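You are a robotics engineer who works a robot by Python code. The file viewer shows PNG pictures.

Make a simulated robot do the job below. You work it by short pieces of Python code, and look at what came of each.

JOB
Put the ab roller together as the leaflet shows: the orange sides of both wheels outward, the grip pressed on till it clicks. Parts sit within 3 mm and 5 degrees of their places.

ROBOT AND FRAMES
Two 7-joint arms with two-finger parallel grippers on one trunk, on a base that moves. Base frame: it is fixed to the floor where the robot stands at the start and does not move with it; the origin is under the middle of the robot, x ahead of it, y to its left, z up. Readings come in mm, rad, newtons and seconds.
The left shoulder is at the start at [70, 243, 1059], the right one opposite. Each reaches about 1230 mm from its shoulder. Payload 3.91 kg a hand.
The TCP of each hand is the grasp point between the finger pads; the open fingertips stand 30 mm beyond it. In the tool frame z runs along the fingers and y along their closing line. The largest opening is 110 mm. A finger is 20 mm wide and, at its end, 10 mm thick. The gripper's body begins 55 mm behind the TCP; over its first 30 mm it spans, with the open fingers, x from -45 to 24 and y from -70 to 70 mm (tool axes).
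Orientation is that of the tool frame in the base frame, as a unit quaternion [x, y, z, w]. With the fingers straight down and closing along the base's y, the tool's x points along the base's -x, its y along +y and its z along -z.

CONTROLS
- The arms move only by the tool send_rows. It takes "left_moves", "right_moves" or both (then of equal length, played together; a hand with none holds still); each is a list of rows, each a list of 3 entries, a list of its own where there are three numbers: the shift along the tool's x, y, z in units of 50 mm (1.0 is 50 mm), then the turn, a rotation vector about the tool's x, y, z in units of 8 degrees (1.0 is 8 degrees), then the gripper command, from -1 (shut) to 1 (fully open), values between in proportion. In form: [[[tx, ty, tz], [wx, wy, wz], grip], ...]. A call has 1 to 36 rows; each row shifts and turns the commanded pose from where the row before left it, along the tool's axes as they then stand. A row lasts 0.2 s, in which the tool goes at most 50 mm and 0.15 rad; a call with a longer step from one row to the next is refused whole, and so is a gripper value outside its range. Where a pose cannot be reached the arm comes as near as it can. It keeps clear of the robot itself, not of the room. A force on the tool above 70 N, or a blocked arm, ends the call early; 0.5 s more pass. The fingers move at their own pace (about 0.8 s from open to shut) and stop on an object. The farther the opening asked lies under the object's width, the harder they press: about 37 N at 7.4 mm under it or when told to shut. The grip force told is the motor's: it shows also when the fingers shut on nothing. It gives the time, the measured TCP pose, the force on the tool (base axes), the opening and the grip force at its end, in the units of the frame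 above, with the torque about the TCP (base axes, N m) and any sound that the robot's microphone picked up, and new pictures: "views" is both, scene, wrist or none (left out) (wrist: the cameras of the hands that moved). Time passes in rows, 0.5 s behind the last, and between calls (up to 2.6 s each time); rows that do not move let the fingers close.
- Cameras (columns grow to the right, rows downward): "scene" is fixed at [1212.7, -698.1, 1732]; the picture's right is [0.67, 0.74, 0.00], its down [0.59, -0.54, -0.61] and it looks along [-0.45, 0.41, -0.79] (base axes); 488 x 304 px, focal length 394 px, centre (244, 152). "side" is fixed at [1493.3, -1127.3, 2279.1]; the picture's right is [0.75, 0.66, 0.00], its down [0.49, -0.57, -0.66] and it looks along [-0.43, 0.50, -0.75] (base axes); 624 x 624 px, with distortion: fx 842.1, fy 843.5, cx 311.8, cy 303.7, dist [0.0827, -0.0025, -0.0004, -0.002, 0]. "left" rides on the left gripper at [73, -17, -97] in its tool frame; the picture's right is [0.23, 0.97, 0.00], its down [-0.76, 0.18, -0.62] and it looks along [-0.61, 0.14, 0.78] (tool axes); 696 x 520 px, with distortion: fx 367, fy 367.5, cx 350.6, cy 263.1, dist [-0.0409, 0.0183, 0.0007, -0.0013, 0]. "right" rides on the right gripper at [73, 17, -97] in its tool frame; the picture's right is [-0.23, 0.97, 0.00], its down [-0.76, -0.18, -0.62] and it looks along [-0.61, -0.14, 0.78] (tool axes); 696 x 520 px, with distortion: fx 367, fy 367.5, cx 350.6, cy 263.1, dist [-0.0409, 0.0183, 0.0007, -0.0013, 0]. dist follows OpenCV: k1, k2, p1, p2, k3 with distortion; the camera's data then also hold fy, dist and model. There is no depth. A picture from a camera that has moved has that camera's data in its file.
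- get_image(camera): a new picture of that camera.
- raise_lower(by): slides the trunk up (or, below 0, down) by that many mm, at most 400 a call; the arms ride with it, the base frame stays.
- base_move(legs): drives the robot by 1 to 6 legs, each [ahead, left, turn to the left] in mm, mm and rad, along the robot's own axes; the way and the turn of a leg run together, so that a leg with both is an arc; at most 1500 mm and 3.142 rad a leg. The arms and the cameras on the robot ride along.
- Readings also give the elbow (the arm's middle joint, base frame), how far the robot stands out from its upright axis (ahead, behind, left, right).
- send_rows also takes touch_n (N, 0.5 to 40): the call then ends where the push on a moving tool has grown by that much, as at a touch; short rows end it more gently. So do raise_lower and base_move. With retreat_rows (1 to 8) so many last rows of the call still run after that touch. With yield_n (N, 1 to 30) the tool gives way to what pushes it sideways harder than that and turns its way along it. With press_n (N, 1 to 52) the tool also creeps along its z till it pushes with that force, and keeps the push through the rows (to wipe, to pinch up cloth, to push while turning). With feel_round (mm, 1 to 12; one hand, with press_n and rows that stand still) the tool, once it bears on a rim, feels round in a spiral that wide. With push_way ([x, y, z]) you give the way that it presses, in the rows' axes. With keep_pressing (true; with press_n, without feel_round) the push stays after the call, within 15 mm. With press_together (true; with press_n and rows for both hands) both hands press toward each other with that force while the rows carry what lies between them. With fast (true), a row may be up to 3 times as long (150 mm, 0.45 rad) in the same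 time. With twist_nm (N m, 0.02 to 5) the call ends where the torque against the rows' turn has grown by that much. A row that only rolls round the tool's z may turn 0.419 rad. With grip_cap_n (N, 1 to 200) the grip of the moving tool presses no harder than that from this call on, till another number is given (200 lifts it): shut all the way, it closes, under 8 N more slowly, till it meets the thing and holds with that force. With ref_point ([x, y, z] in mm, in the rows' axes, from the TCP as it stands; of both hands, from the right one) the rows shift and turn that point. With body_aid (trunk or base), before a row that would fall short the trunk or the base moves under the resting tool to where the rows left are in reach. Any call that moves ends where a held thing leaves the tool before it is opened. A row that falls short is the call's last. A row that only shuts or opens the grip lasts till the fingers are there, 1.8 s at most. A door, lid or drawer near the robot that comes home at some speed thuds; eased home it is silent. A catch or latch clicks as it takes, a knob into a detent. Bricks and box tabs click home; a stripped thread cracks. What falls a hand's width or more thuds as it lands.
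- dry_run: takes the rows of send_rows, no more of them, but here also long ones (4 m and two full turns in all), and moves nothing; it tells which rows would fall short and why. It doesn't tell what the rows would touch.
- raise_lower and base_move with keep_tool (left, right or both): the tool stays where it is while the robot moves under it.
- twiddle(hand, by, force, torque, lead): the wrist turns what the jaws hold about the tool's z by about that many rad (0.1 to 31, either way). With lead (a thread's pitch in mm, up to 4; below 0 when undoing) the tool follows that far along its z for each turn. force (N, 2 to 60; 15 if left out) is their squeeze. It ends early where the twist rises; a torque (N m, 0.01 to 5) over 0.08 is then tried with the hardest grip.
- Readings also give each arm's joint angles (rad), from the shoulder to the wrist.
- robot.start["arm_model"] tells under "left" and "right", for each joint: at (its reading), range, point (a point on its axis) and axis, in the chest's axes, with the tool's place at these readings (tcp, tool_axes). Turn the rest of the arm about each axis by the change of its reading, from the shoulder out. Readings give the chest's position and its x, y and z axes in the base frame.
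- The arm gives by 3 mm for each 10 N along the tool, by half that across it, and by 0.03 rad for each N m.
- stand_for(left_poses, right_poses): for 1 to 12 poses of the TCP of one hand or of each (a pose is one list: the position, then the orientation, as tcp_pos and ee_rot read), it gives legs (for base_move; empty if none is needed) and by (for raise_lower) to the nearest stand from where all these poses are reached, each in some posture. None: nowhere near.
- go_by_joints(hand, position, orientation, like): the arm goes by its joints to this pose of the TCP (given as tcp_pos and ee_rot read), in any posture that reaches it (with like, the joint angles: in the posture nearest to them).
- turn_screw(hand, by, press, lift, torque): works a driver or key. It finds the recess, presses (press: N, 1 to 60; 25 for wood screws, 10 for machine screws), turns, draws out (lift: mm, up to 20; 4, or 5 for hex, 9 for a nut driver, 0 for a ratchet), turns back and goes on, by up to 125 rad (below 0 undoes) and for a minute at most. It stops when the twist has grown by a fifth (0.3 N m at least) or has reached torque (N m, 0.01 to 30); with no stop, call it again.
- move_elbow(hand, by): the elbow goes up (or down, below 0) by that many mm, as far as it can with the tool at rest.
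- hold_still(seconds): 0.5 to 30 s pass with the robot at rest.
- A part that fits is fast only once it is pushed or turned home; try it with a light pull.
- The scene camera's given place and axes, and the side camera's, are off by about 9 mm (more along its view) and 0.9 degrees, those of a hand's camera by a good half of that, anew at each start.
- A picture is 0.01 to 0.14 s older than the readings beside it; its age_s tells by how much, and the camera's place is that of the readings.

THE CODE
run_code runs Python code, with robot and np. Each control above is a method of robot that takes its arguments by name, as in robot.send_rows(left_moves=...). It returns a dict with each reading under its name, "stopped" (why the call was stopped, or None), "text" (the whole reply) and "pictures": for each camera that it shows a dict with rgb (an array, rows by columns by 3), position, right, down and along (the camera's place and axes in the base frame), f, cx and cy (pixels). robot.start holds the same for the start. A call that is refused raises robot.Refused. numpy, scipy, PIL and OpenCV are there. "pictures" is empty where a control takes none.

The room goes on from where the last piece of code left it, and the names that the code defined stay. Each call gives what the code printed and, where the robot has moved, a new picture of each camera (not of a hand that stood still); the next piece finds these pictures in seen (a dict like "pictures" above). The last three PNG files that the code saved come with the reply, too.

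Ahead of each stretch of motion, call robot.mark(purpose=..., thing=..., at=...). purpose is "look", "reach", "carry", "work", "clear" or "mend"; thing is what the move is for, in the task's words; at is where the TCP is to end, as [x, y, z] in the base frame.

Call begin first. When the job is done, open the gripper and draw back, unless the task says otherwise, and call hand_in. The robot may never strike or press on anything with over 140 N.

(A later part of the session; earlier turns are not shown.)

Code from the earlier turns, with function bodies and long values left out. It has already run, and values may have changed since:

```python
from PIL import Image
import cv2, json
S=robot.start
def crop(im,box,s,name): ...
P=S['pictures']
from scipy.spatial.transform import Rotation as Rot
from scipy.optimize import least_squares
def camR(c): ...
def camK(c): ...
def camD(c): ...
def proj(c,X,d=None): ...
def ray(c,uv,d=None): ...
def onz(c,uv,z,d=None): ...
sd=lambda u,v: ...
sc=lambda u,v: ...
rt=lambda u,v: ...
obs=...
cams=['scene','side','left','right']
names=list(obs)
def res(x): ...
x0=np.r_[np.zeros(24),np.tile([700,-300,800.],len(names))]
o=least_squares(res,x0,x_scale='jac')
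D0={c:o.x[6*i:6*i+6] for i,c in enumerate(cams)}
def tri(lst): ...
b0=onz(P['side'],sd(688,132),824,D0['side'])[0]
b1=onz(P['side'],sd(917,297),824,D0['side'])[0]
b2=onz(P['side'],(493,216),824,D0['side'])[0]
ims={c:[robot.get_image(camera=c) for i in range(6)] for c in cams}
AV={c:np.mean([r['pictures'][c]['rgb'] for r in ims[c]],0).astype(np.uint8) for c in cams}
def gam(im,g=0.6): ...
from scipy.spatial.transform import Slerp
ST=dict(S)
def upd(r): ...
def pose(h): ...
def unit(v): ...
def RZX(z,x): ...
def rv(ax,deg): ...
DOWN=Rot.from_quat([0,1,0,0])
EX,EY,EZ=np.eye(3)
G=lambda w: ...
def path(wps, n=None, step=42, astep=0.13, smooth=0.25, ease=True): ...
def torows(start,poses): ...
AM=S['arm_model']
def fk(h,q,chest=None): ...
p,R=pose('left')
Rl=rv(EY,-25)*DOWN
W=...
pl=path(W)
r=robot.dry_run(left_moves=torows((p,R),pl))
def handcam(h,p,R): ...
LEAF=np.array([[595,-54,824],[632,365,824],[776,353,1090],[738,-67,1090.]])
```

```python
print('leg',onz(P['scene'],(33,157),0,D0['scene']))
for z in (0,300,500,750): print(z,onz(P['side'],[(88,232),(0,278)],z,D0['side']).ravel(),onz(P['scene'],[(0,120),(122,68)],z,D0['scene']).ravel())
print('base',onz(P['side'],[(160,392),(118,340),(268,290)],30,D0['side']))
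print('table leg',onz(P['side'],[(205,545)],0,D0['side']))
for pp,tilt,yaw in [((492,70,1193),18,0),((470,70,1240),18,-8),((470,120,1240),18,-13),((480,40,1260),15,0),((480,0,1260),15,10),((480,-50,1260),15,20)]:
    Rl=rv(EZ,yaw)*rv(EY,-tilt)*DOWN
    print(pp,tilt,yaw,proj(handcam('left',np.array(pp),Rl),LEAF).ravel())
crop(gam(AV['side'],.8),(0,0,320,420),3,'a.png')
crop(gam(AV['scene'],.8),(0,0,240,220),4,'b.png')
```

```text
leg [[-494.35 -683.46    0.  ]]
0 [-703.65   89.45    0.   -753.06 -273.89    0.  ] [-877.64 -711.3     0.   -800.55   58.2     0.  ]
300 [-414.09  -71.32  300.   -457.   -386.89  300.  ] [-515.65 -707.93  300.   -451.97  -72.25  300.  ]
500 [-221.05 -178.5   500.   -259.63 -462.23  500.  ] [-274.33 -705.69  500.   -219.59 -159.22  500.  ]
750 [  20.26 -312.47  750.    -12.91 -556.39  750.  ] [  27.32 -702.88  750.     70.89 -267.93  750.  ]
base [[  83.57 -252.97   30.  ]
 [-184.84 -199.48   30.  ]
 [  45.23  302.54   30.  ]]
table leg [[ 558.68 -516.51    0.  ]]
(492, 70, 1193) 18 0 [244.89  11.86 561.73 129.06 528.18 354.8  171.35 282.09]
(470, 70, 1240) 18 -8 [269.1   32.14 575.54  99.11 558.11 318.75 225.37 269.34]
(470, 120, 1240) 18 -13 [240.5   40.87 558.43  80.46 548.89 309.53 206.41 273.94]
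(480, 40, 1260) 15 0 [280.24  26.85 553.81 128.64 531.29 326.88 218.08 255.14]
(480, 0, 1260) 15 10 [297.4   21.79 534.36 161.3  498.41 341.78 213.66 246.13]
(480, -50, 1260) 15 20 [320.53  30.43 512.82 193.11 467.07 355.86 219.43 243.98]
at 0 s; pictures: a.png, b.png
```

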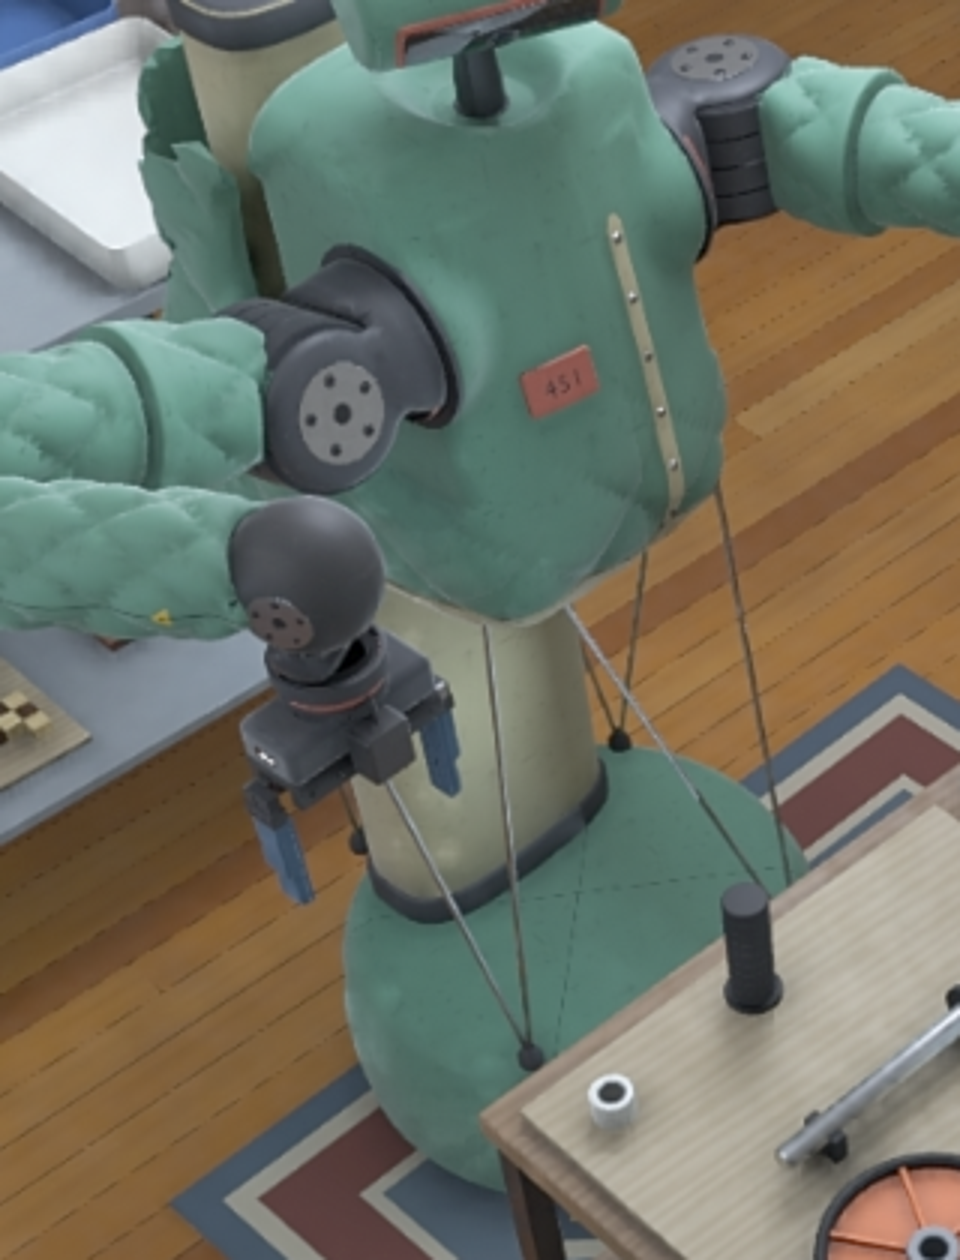

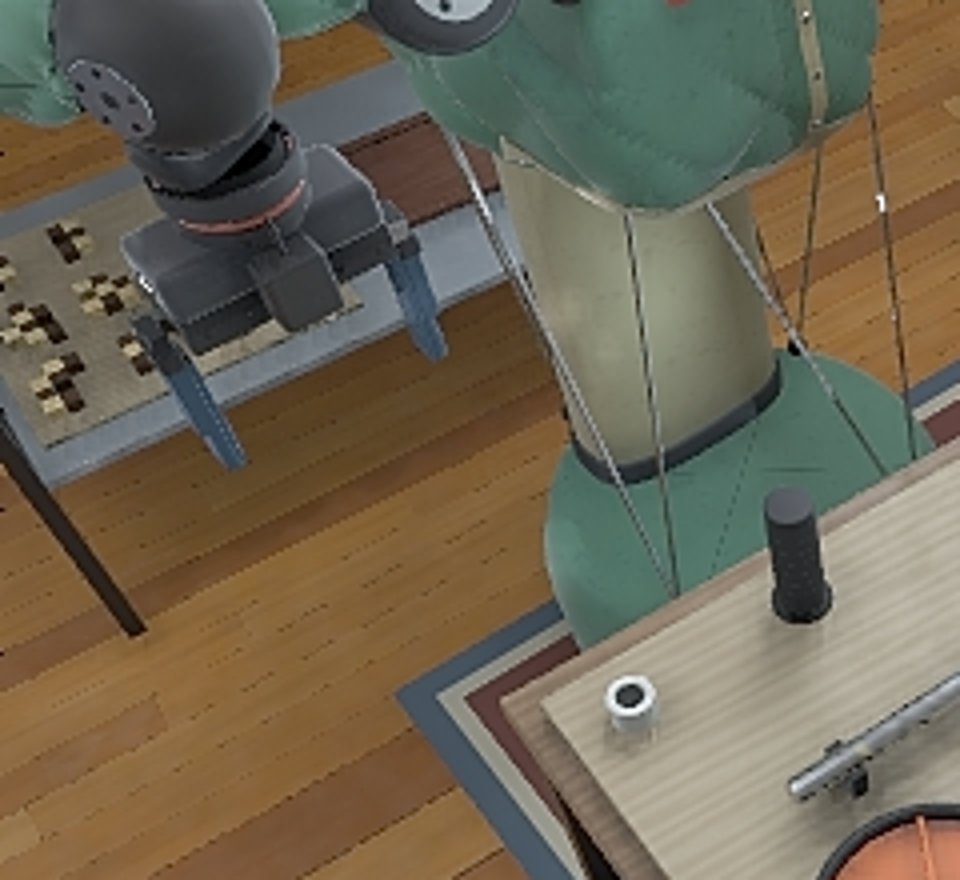

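```python
LOG=[]
def show(r,hands=('left','right')):
    upd(r); print('stopped:',r['stopped'],'t',r.get('time'))
    for h in hands:
        if h+'_tcp_pos' in r: print(h,np.array(r[h+'_tcp_pos']),'F',r.get(h+'_ft_force'),'T',r.get(h+'_torque'),'w',r.get(h+'_gripper_width'),'g',r.get(h+'_grasp_force'),'elb',r.get(h+'_elbow'),'q',r.get(h+'_joint angles'))
    for k,v in r.items():
        if k not in S: print('  ',k,':',v)
    return r
def snap(c,n=4):
    rs=[robot.get_image(camera=c)['pictures'][c] for i in range(n)]
    d=dict(rs[-1]); d['rgb']=np.mean([a['rgb'] for a in rs],0).round().astype(np.uint8)
    if c in('left','right'): d['pose']=pose(c)
    return d
robot.mark(purpose='look',thing='leaflet',at=[470,70,1240])
r=show(robot.raise_lower(by=150)); print(r['text'])
V1={c:snap(c) for c in ('left','right')}
p,R=pose('left')
pl=path([(p,R,1),(np.array([470,70,1240.]),rv(EZ,-8)*rv(EY,-18)*DOWN,1)])
rows=torows((p,R),pl)
d=robot.dry_run(left_moves=rows); print(d['text'])
if 'every row is in reach' in d['text']:
    r=show(robot.send_rows(left_moves=rows))
    V2=snap('left',6)
    crop(V2['rgb'],(190,10,600,340),3.2,'c.png')
Image.fromarray(V1['left']['rgb']).save('a.png');Image.fromarray(V1['right']['rgb']).save('b.png')
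```

```text
stopped: None t 2.4
left [ 891.1  -45.3 1252.2] F [0.4, 0.7, 0.5] T [0.02, -0.02, 0.0] w 110.0 g 0.2 elb [595.8, 343.0, 1287.0] q [1.7, 0.248, -1.307, 1.237, -1.55, 1.887, -2.133]
right [ 511.5 -535.9 1280.5] F [-0.6, -0.2, -0.9] T [0.03, 0.0, 0.01] w 109.9 g 0.1 elb [55.3, -745.4, 1413.1] q [0.264, 1.946, 0.052, 2.101, 2.049, -1.653, 0.511]
time: 2.4
left_tcp_pos: [891.1, -45.3, 1252.2]
left_ee_rot: [0.001, 1.0, 0.001, -0.001]
left_ft_force: [0.4, 0.7, 0.5]
left_torque: [0.02, -0.02, 0.0]
left_gripper_width: 110.0
left_grasp_force: 0.2
left_joint angles: [1.7, 0.248, -1.307, 1.237, -1.55, 1.887, -2.133]
left_elbow: [595.8, 343.0, 1287.0]
right_tcp_pos: [511.5, -535.9, 1280.5]
right_ee_rot: [0.0, 1.0, 0.001, -0.001]
right_ft_force: [-0.6, -0.2, -0.9]
right_torque: [0.03, 0.0, 0.01]
right_gripper_width: 109.9
right_grasp_force: 0.1
right_joint angles: [0.264, 1.946, 0.052, 2.101, 2.049, -1.653, 0.511]
right_elbow: [55.3, -745.4, 1413.1]
trunk travel left (down, up): [-654.0, 286.0]
robot x, y, heading: [-1.2, 0.9, -0.002]
stands out: [954.0, 270.0, 430.0, 846.0]
chest position: [9.4, -4.3, 1213.6]
chest axes: [[1.0, 0.0, -0.0076], [0.0, 1.0, 0.0031], [0.0076, -0.0031, 1.0]]
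every row is in reach
stopped: None t 6.0
left [ 470.9   73.3 1239.2] F [0.5, 0.3, 0.1] T [-0.01, 0.01, 0.04] w 110.0 g 0.2 elb [478.0, 574.8, 1339.2] q [1.852, 0.719, -1.285, 2.447, -1.396, 1.714, -1.534]
right [ 511.9 -534.5 1282.9] F [-0.2, 0.0, 0.9] T [-0.02, 0.01, 0.01] w 109.9 g 0.2 elb [54.4, -744.8, 1416.1] q [0.257, 1.948, 0.056, 2.096, 2.049, -1.653, 0.508]
   left joints allow a turn about the tool's z of : [1.396, -4.538]
at 6 s; pictures: scene, right, left, side, c.png, a.png, b.png
```

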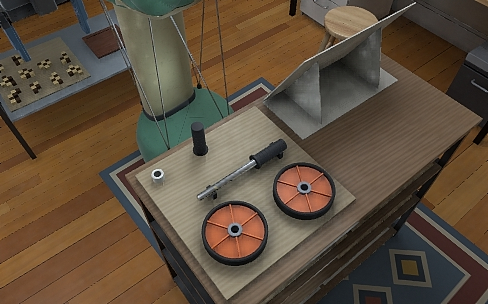

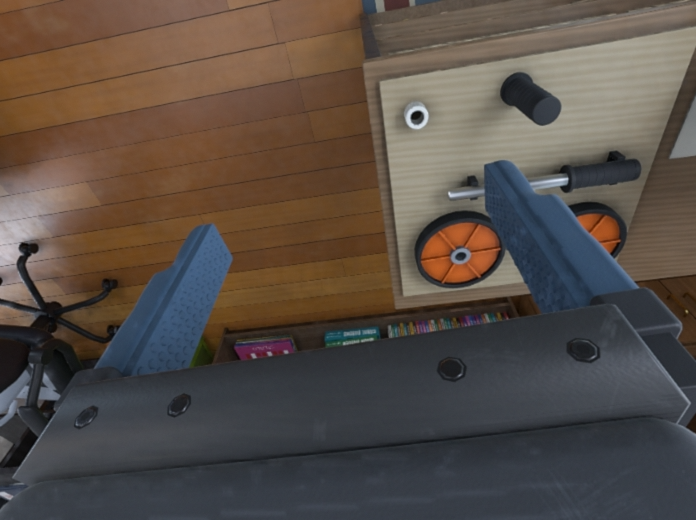

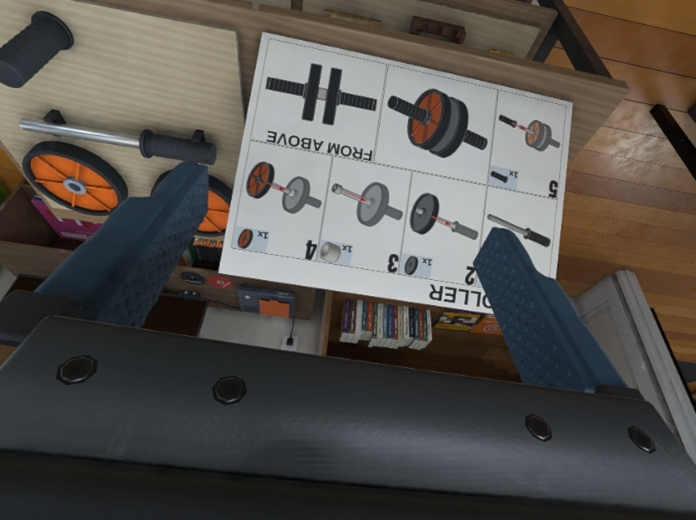

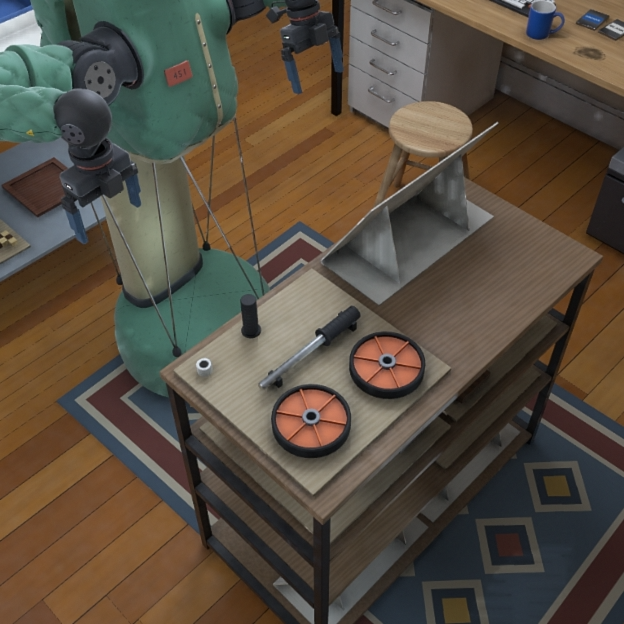

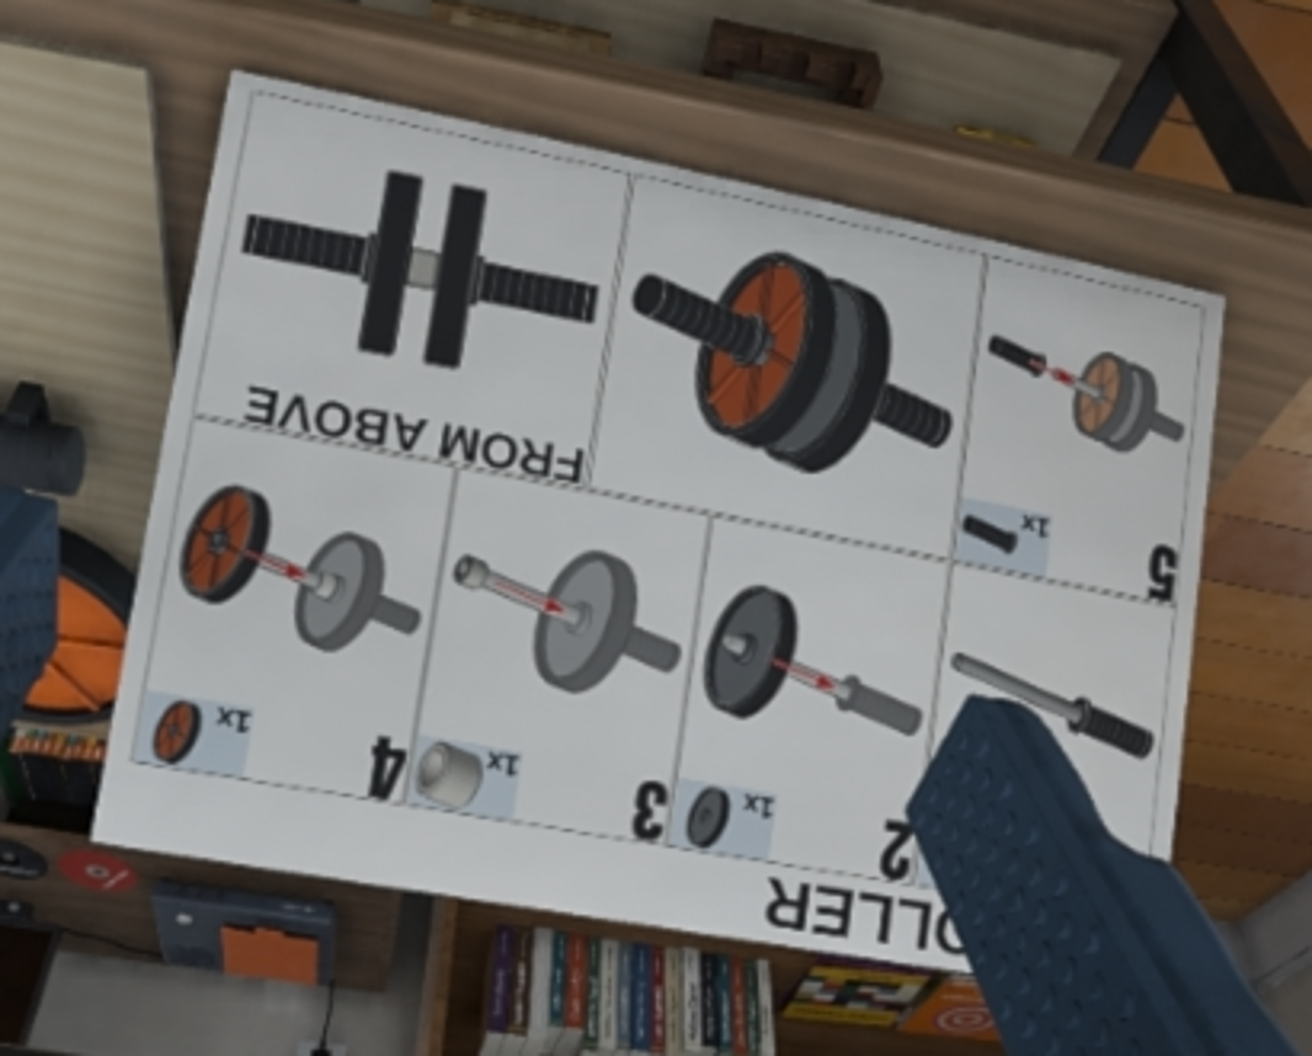

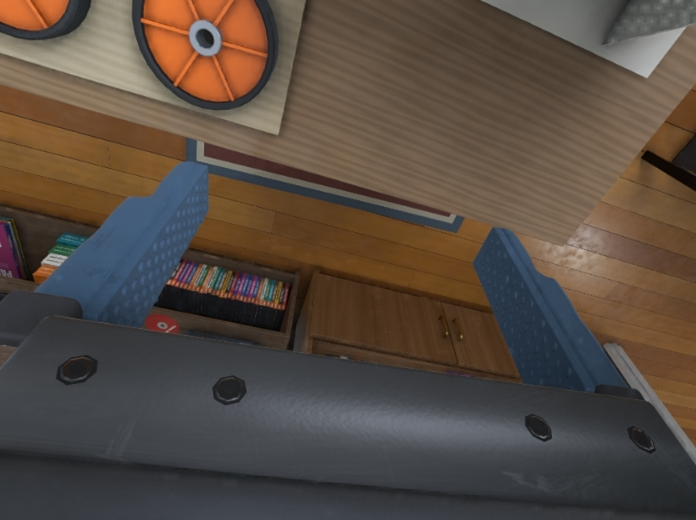

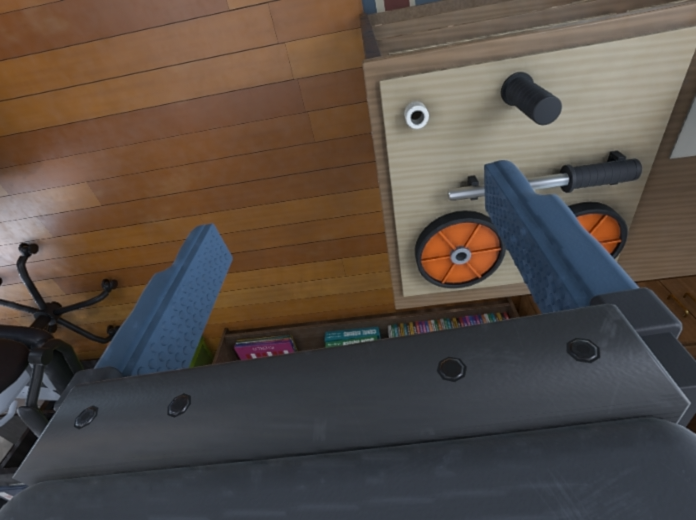

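```python
lf=lambda u,v:(190+u/3.2-.5,10+v/3.2-.5)
c3=np.array([lf(232,70),lf(1226,296),lf(90,841)])
def r3(x):
    R=Rot.from_rotvec(x[3:6]); pts=x[:3]+R.apply([[0,0,0],[0,420,0],[0,0,297.]])
    return np.r_[(proj(V2,pts)-c3).ravel()]
o=least_squares(r3,[595,-54,824,0,0.5,-0.08]); print(o.x,o.cost)
Rf=Rot.from_rotvec(o.x[3:]); print(o.x[:3]+Rf.apply([[0,0,0],[0,420,0],[0,420,297],[0,0,297.]]))
def rect(c,org,eu,ev,w,h,s,d=None):
    uu,vv=np.meshgrid(np.arange(int(w*s))/s,np.arange(int(h*s))/s)
    X=np.array(org)+uu.reshape(-1,1)*np.array(eu)+vv.reshape(-1,1)*np.array(ev)
    m=proj(c,X,d).reshape(uu.shape+(2,)).astype(np.float32)
    return cv2.remap(c['rgb'],m[...,0],m[...,1],cv2.INTER_CUBIC)
Image.fromarray(gam(rect(V2,o.x[:3]+Rf.apply([0,420,297]),Rf.apply(-EY),Rf.apply(-EZ),420,297,3.6),.8)).save('a.png')
Image.fromarray(gam(rect(V2,o.x[:3]+Rf.apply([0,320,130]),Rf.apply(-EY),Rf.apply(-EZ),320,120,5),.6)).save('b.png')
crop(gam(V2['rgb']),(0,0,240,250),5,'c.png')
```

```text
[592.08 -54.09 838.4    0.01   0.46  -0.11] 2.3208313075151134e-23
[[ 592.08  -54.09  838.4 ]
 [ 637.26  363.41  830.96]
 [ 768.8   353.91 1097.08]
 [ 723.61  -63.58 1104.52]]
at 6 s; pictures: a.png, b.png, c.png
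```

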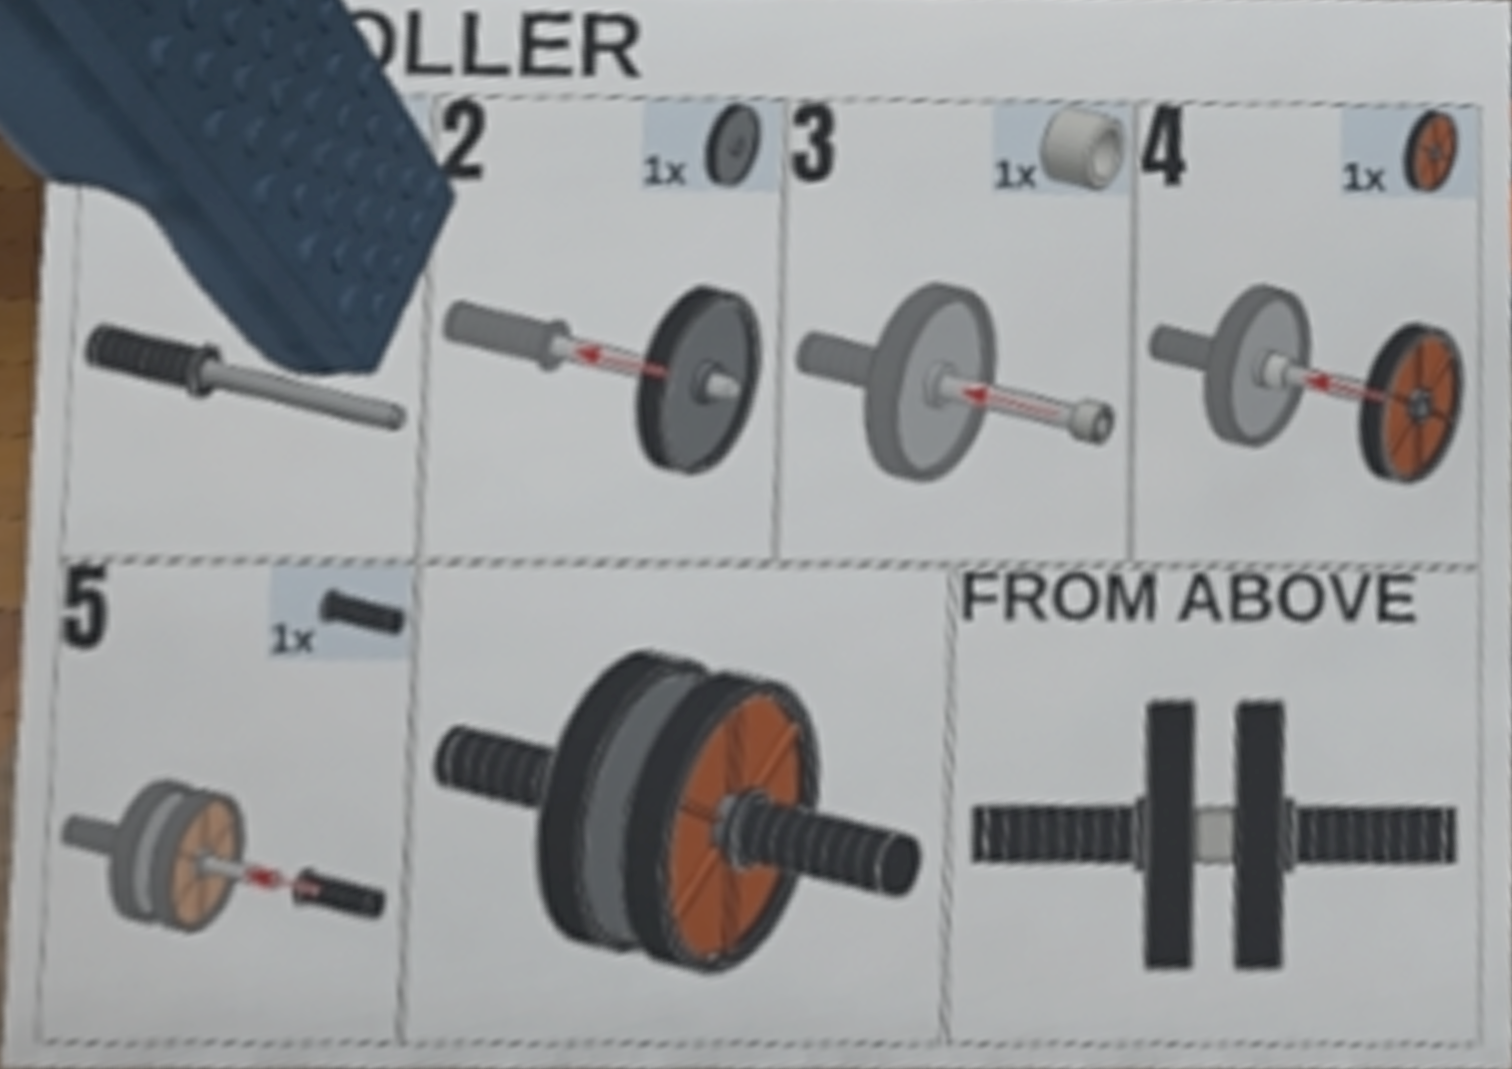

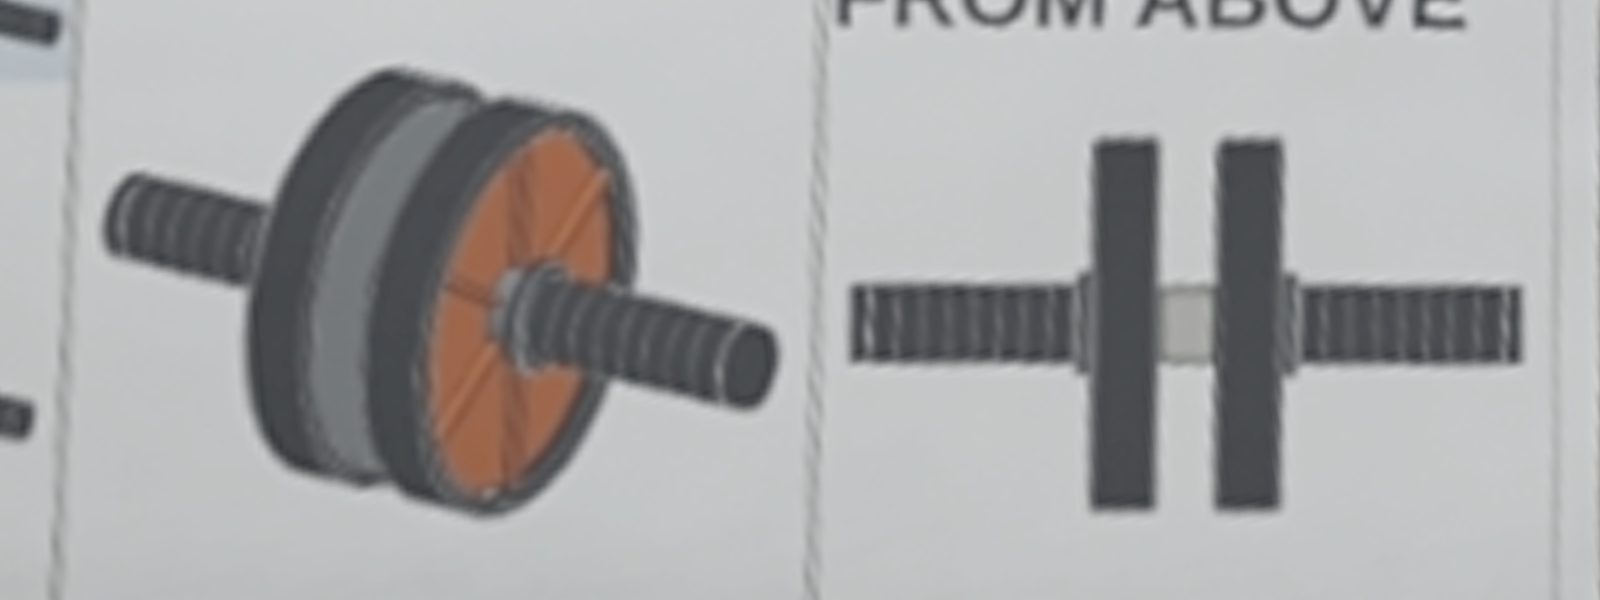

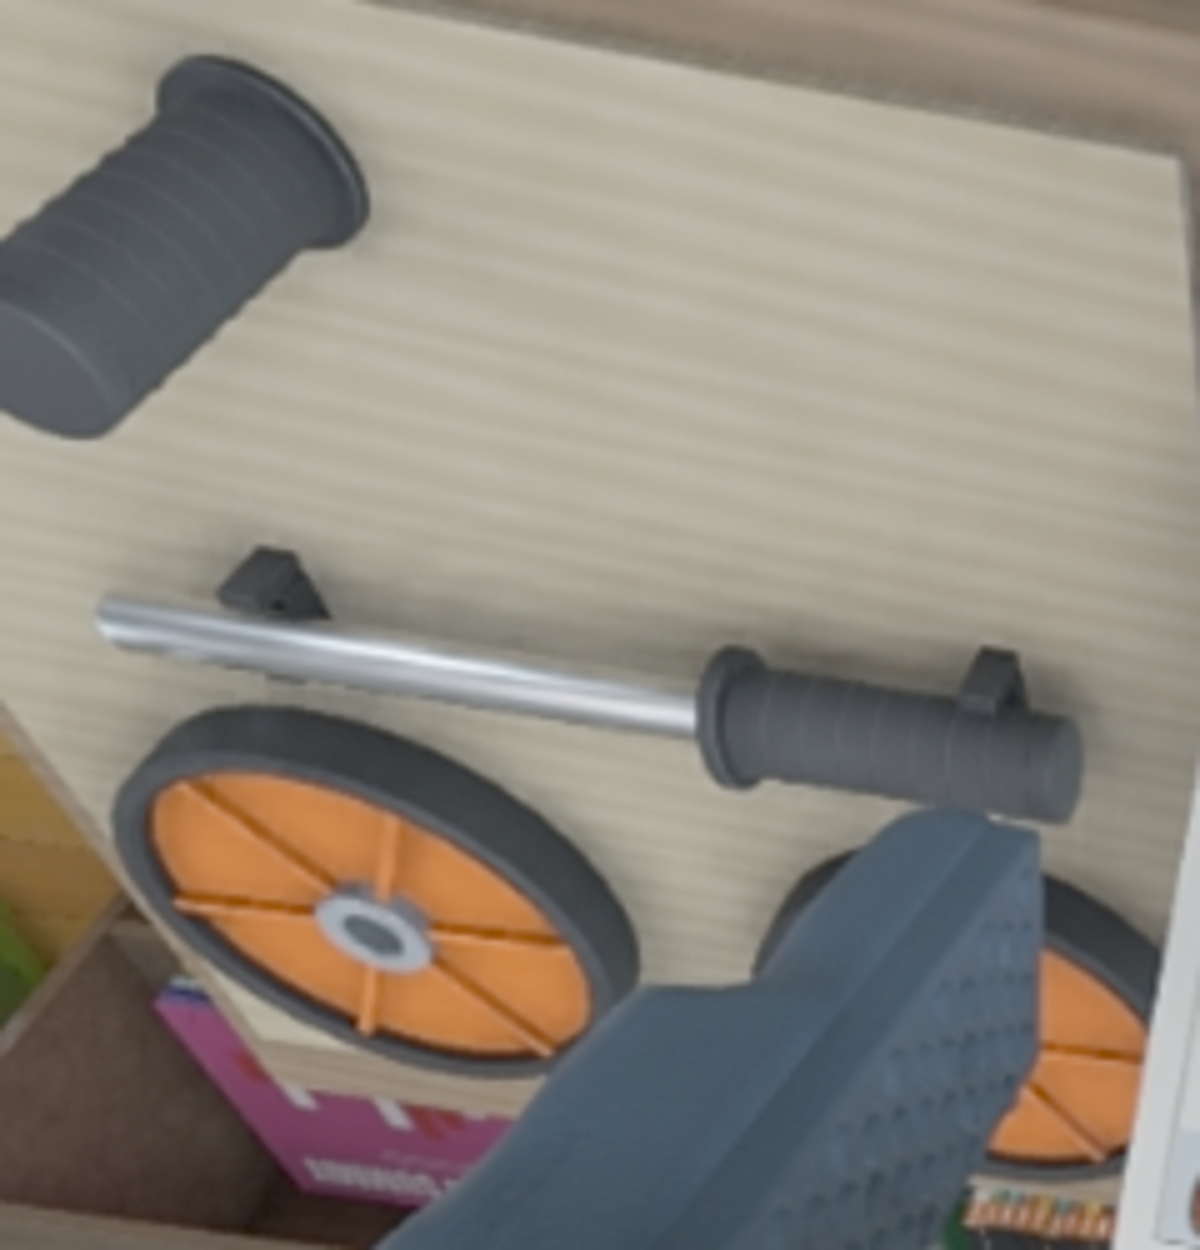

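```python
def toolcam(h):
    c=dict(P[h]); s=-1 if h=='left' else 1
    R0=Rot.from_quat(S[h+'_ee_rot'])
    c['position']=np.array([73,17.*s,-97])
    for k in('right','down','along'): c[k]=R0.inv().apply(P[h][k])
    return c
TC={h:toolcam(h) for h in('left','right')}
for h in TC: print(camR(TC[h]).round(4).tolist())
for c,h in((V1['left'],'left'),(V2,'left'),(V1['right'],'right'),(ims['left'][3]['pictures']['left'],None)):
    if h: 
        p,R=c['pose']; print(h,R.inv().apply(c['position']-p),R.inv().apply(camR(c)).round(4).tolist())
    else: print(c['position'],[i['pictures']['left']['position'] for i in ims['left']])
def zoom(c,box,s,name=None,curves=(),pts=(),g=.7,d=None):
    a=cv2.resize(gam(c['rgb'],g)[box[1]:box[3],box[0]:box[2]],None,fx=s,fy=s,interpolation=cv2.INTER_CUBIC)
    f=lambda X:((proj(c,X,d)-box[:2]+.5)*s-.5)
    for X in curves: cv2.polylines(a,[(f(X)*16).astype(np.int32)],False,(0,255,0),1,cv2.LINE_AA,4)
    for X in pts:
        for u in f(X): cv2.circle(a,(int(round(u[0])),int(round(u[1]))),2,(255,0,0),-1)
    if name: Image.fromarray(a).save(name)
    return a
def fing(w): return [np.array([[10,s*w/2,-30],[10,s*w/2,30],[-10,s*w/2,30],[-10,s*w/2,-30.]]) for s in(1,-1)]
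def dens(X,n=10): return np.concatenate([np.linspace(X[i],X[i+1],n) for i in range(len(X)-1)])
for h,nm in(('left','a.png'),('right','b.png')):
    c=dict(TC[h]); c['rgb']=AV[h]
    zoom(c,(0,140,696,480),2.6,nm,[dens(x) for x in fing(110)],g=.55)
```

```text
[[0.229, 0.9733, 0.0009], [-0.7605, 0.1796, -0.624], [-0.6076, 0.1423, 0.7814]]
[[-0.2266, 0.9739, -0.0003], [-0.7623, -0.1776, -0.6225], [-0.6063, -0.1408, 0.7826]]
left [ 71.86 -15.65 -97.19] [[0.2299, 0.9731, -0.0002], [-0.7619, 0.1799, -0.6222], [-0.6055, 0.1432, 0.7829]]
left [ 71.44 -16.9  -96.06] [[0.2278, 0.9737, -0.0002], [-0.7613, 0.178, -0.6234], [-0.607, 0.1421, 0.7819]]
right [ 72.2   18.4  -98.72] [[-0.2277, 0.9738, -0.0007], [-0.7614, -0.1786, -0.6233], [-0.607, -0.1414, 0.7821]]
[ 817.7  -61.9 1199.9] [array([ 817.7,  -61.9, 1199.9]), array([ 817.7,  -61.9, 1199.9]), array([ 817.7,  -61.9, 1199.9]), array([ 817.7,  -61.9, 1199.9]), array([ 817.7,  -61.9, 1199.9]), array([ 817.7,  -61.9, 1199.9])]
at 6 s; pictures: a.png, b.png
```

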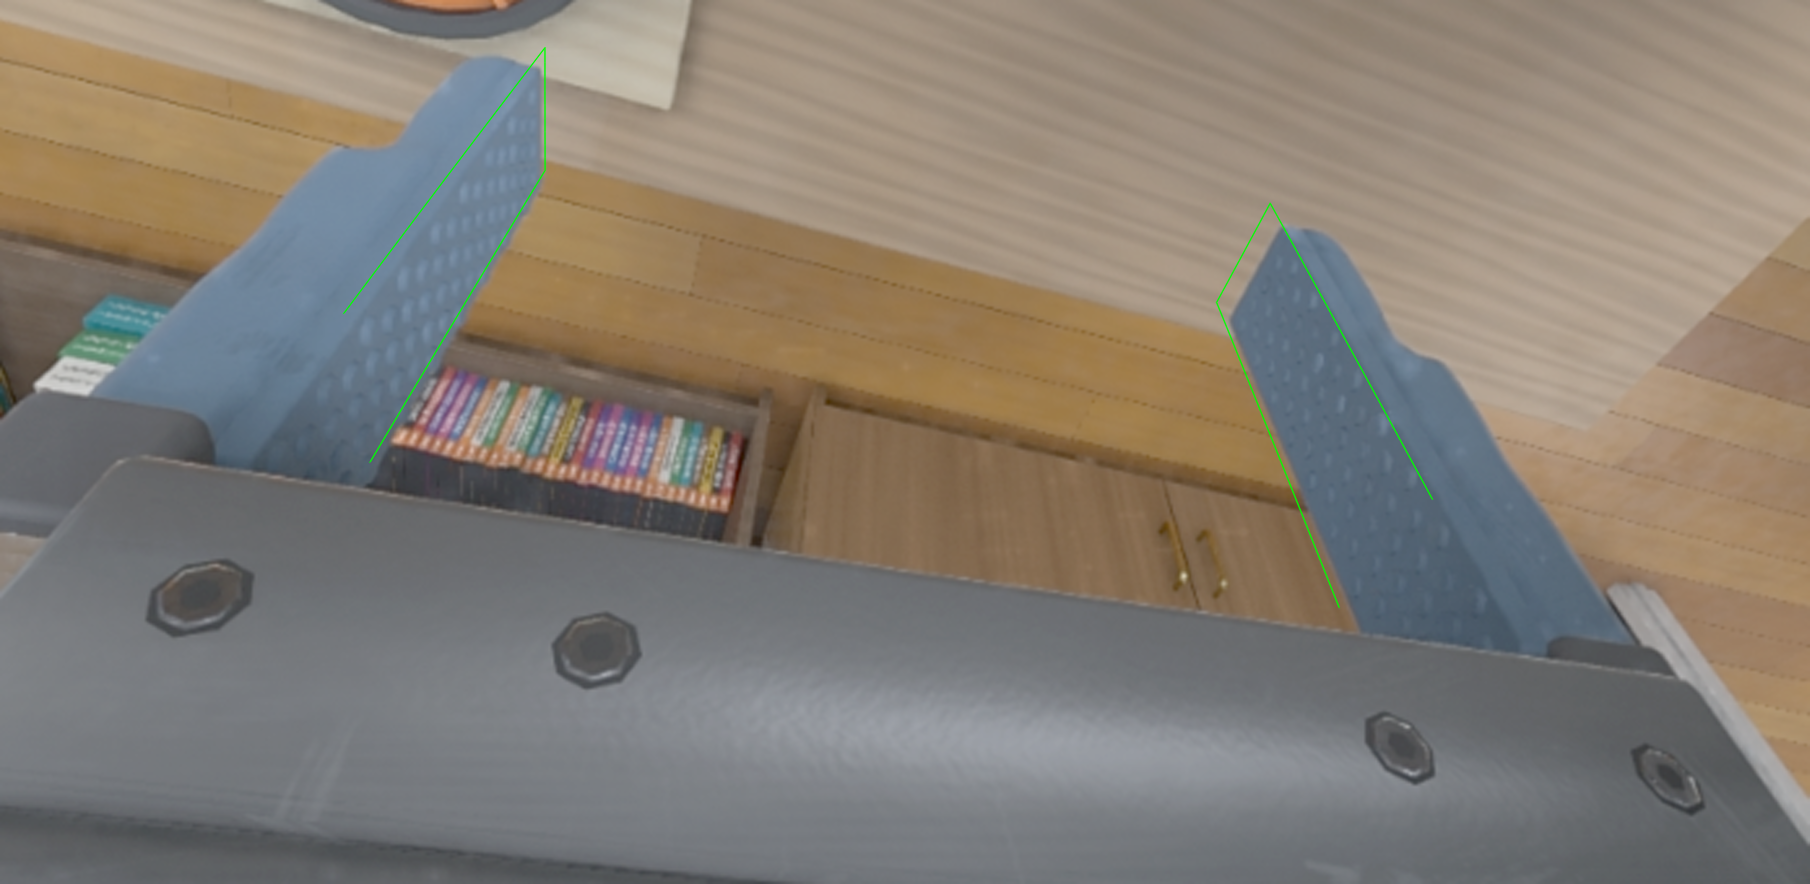

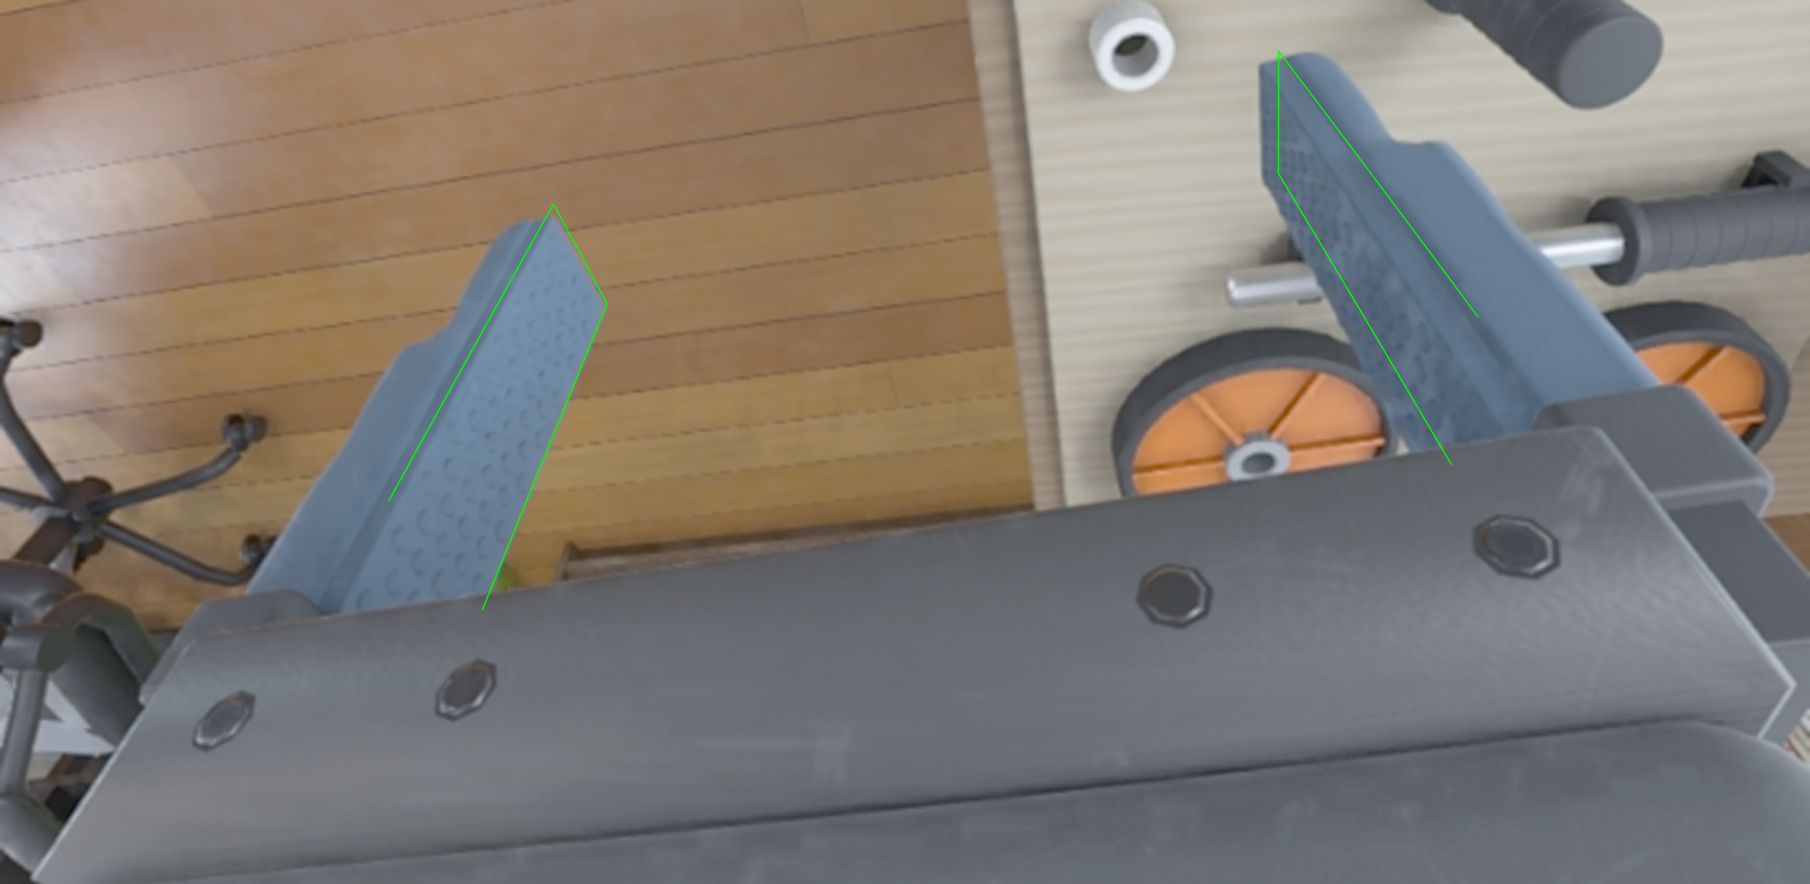

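```python
V2r=snap('right')
robot.mark(purpose='reach',thing='first wheel',at=[411,-228,1240])
r=show(robot.base_move(legs=[[-60,-300,0]])); print(r['robot x, y, heading'],r['chest position'],r['chest axes'],r['left_ee_rot'],r['right_ee_rot'])
V3={c:snap(c,6) for c in ('left','right')}
zoom(V3['left'],(130,0,600,330),3.5,'a.png');
```

```text
stopped: None t 9.1
left [ 408.3 -227.  1241.1] F [0.7, 0.7, 0.9] T [0.02, -0.01, 0.01] w 110.0 g 0.1 elb [416.0, 271.2, 1330.9] q [1.838, 0.724, -1.295, 2.424, -1.41, 1.712, -1.566]
right [ 450.7 -834.3 1282.7] F [-0.3, 0.7, -0.7] T [-0.02, 0.0, 0.01] w 109.9 g 0.1 elb [12.4, -1043.7, 1425.6] q [0.185, 1.967, 0.096, 2.073, 2.054, -1.632, 0.497]
[-59.6, -300.1, 0.005] [-69.9, -304.9, 1210.7] [[1.0, 0.0047, 0.008], [-0.0047, 1.0, 0.0024], [-0.008, -0.0025, 1.0]] [0.066, 0.985, -0.01, 0.159] [-0.002, 1.0, 0.001, 0.0]
at 9 s; pictures: scene, right, left, side, a.png
```

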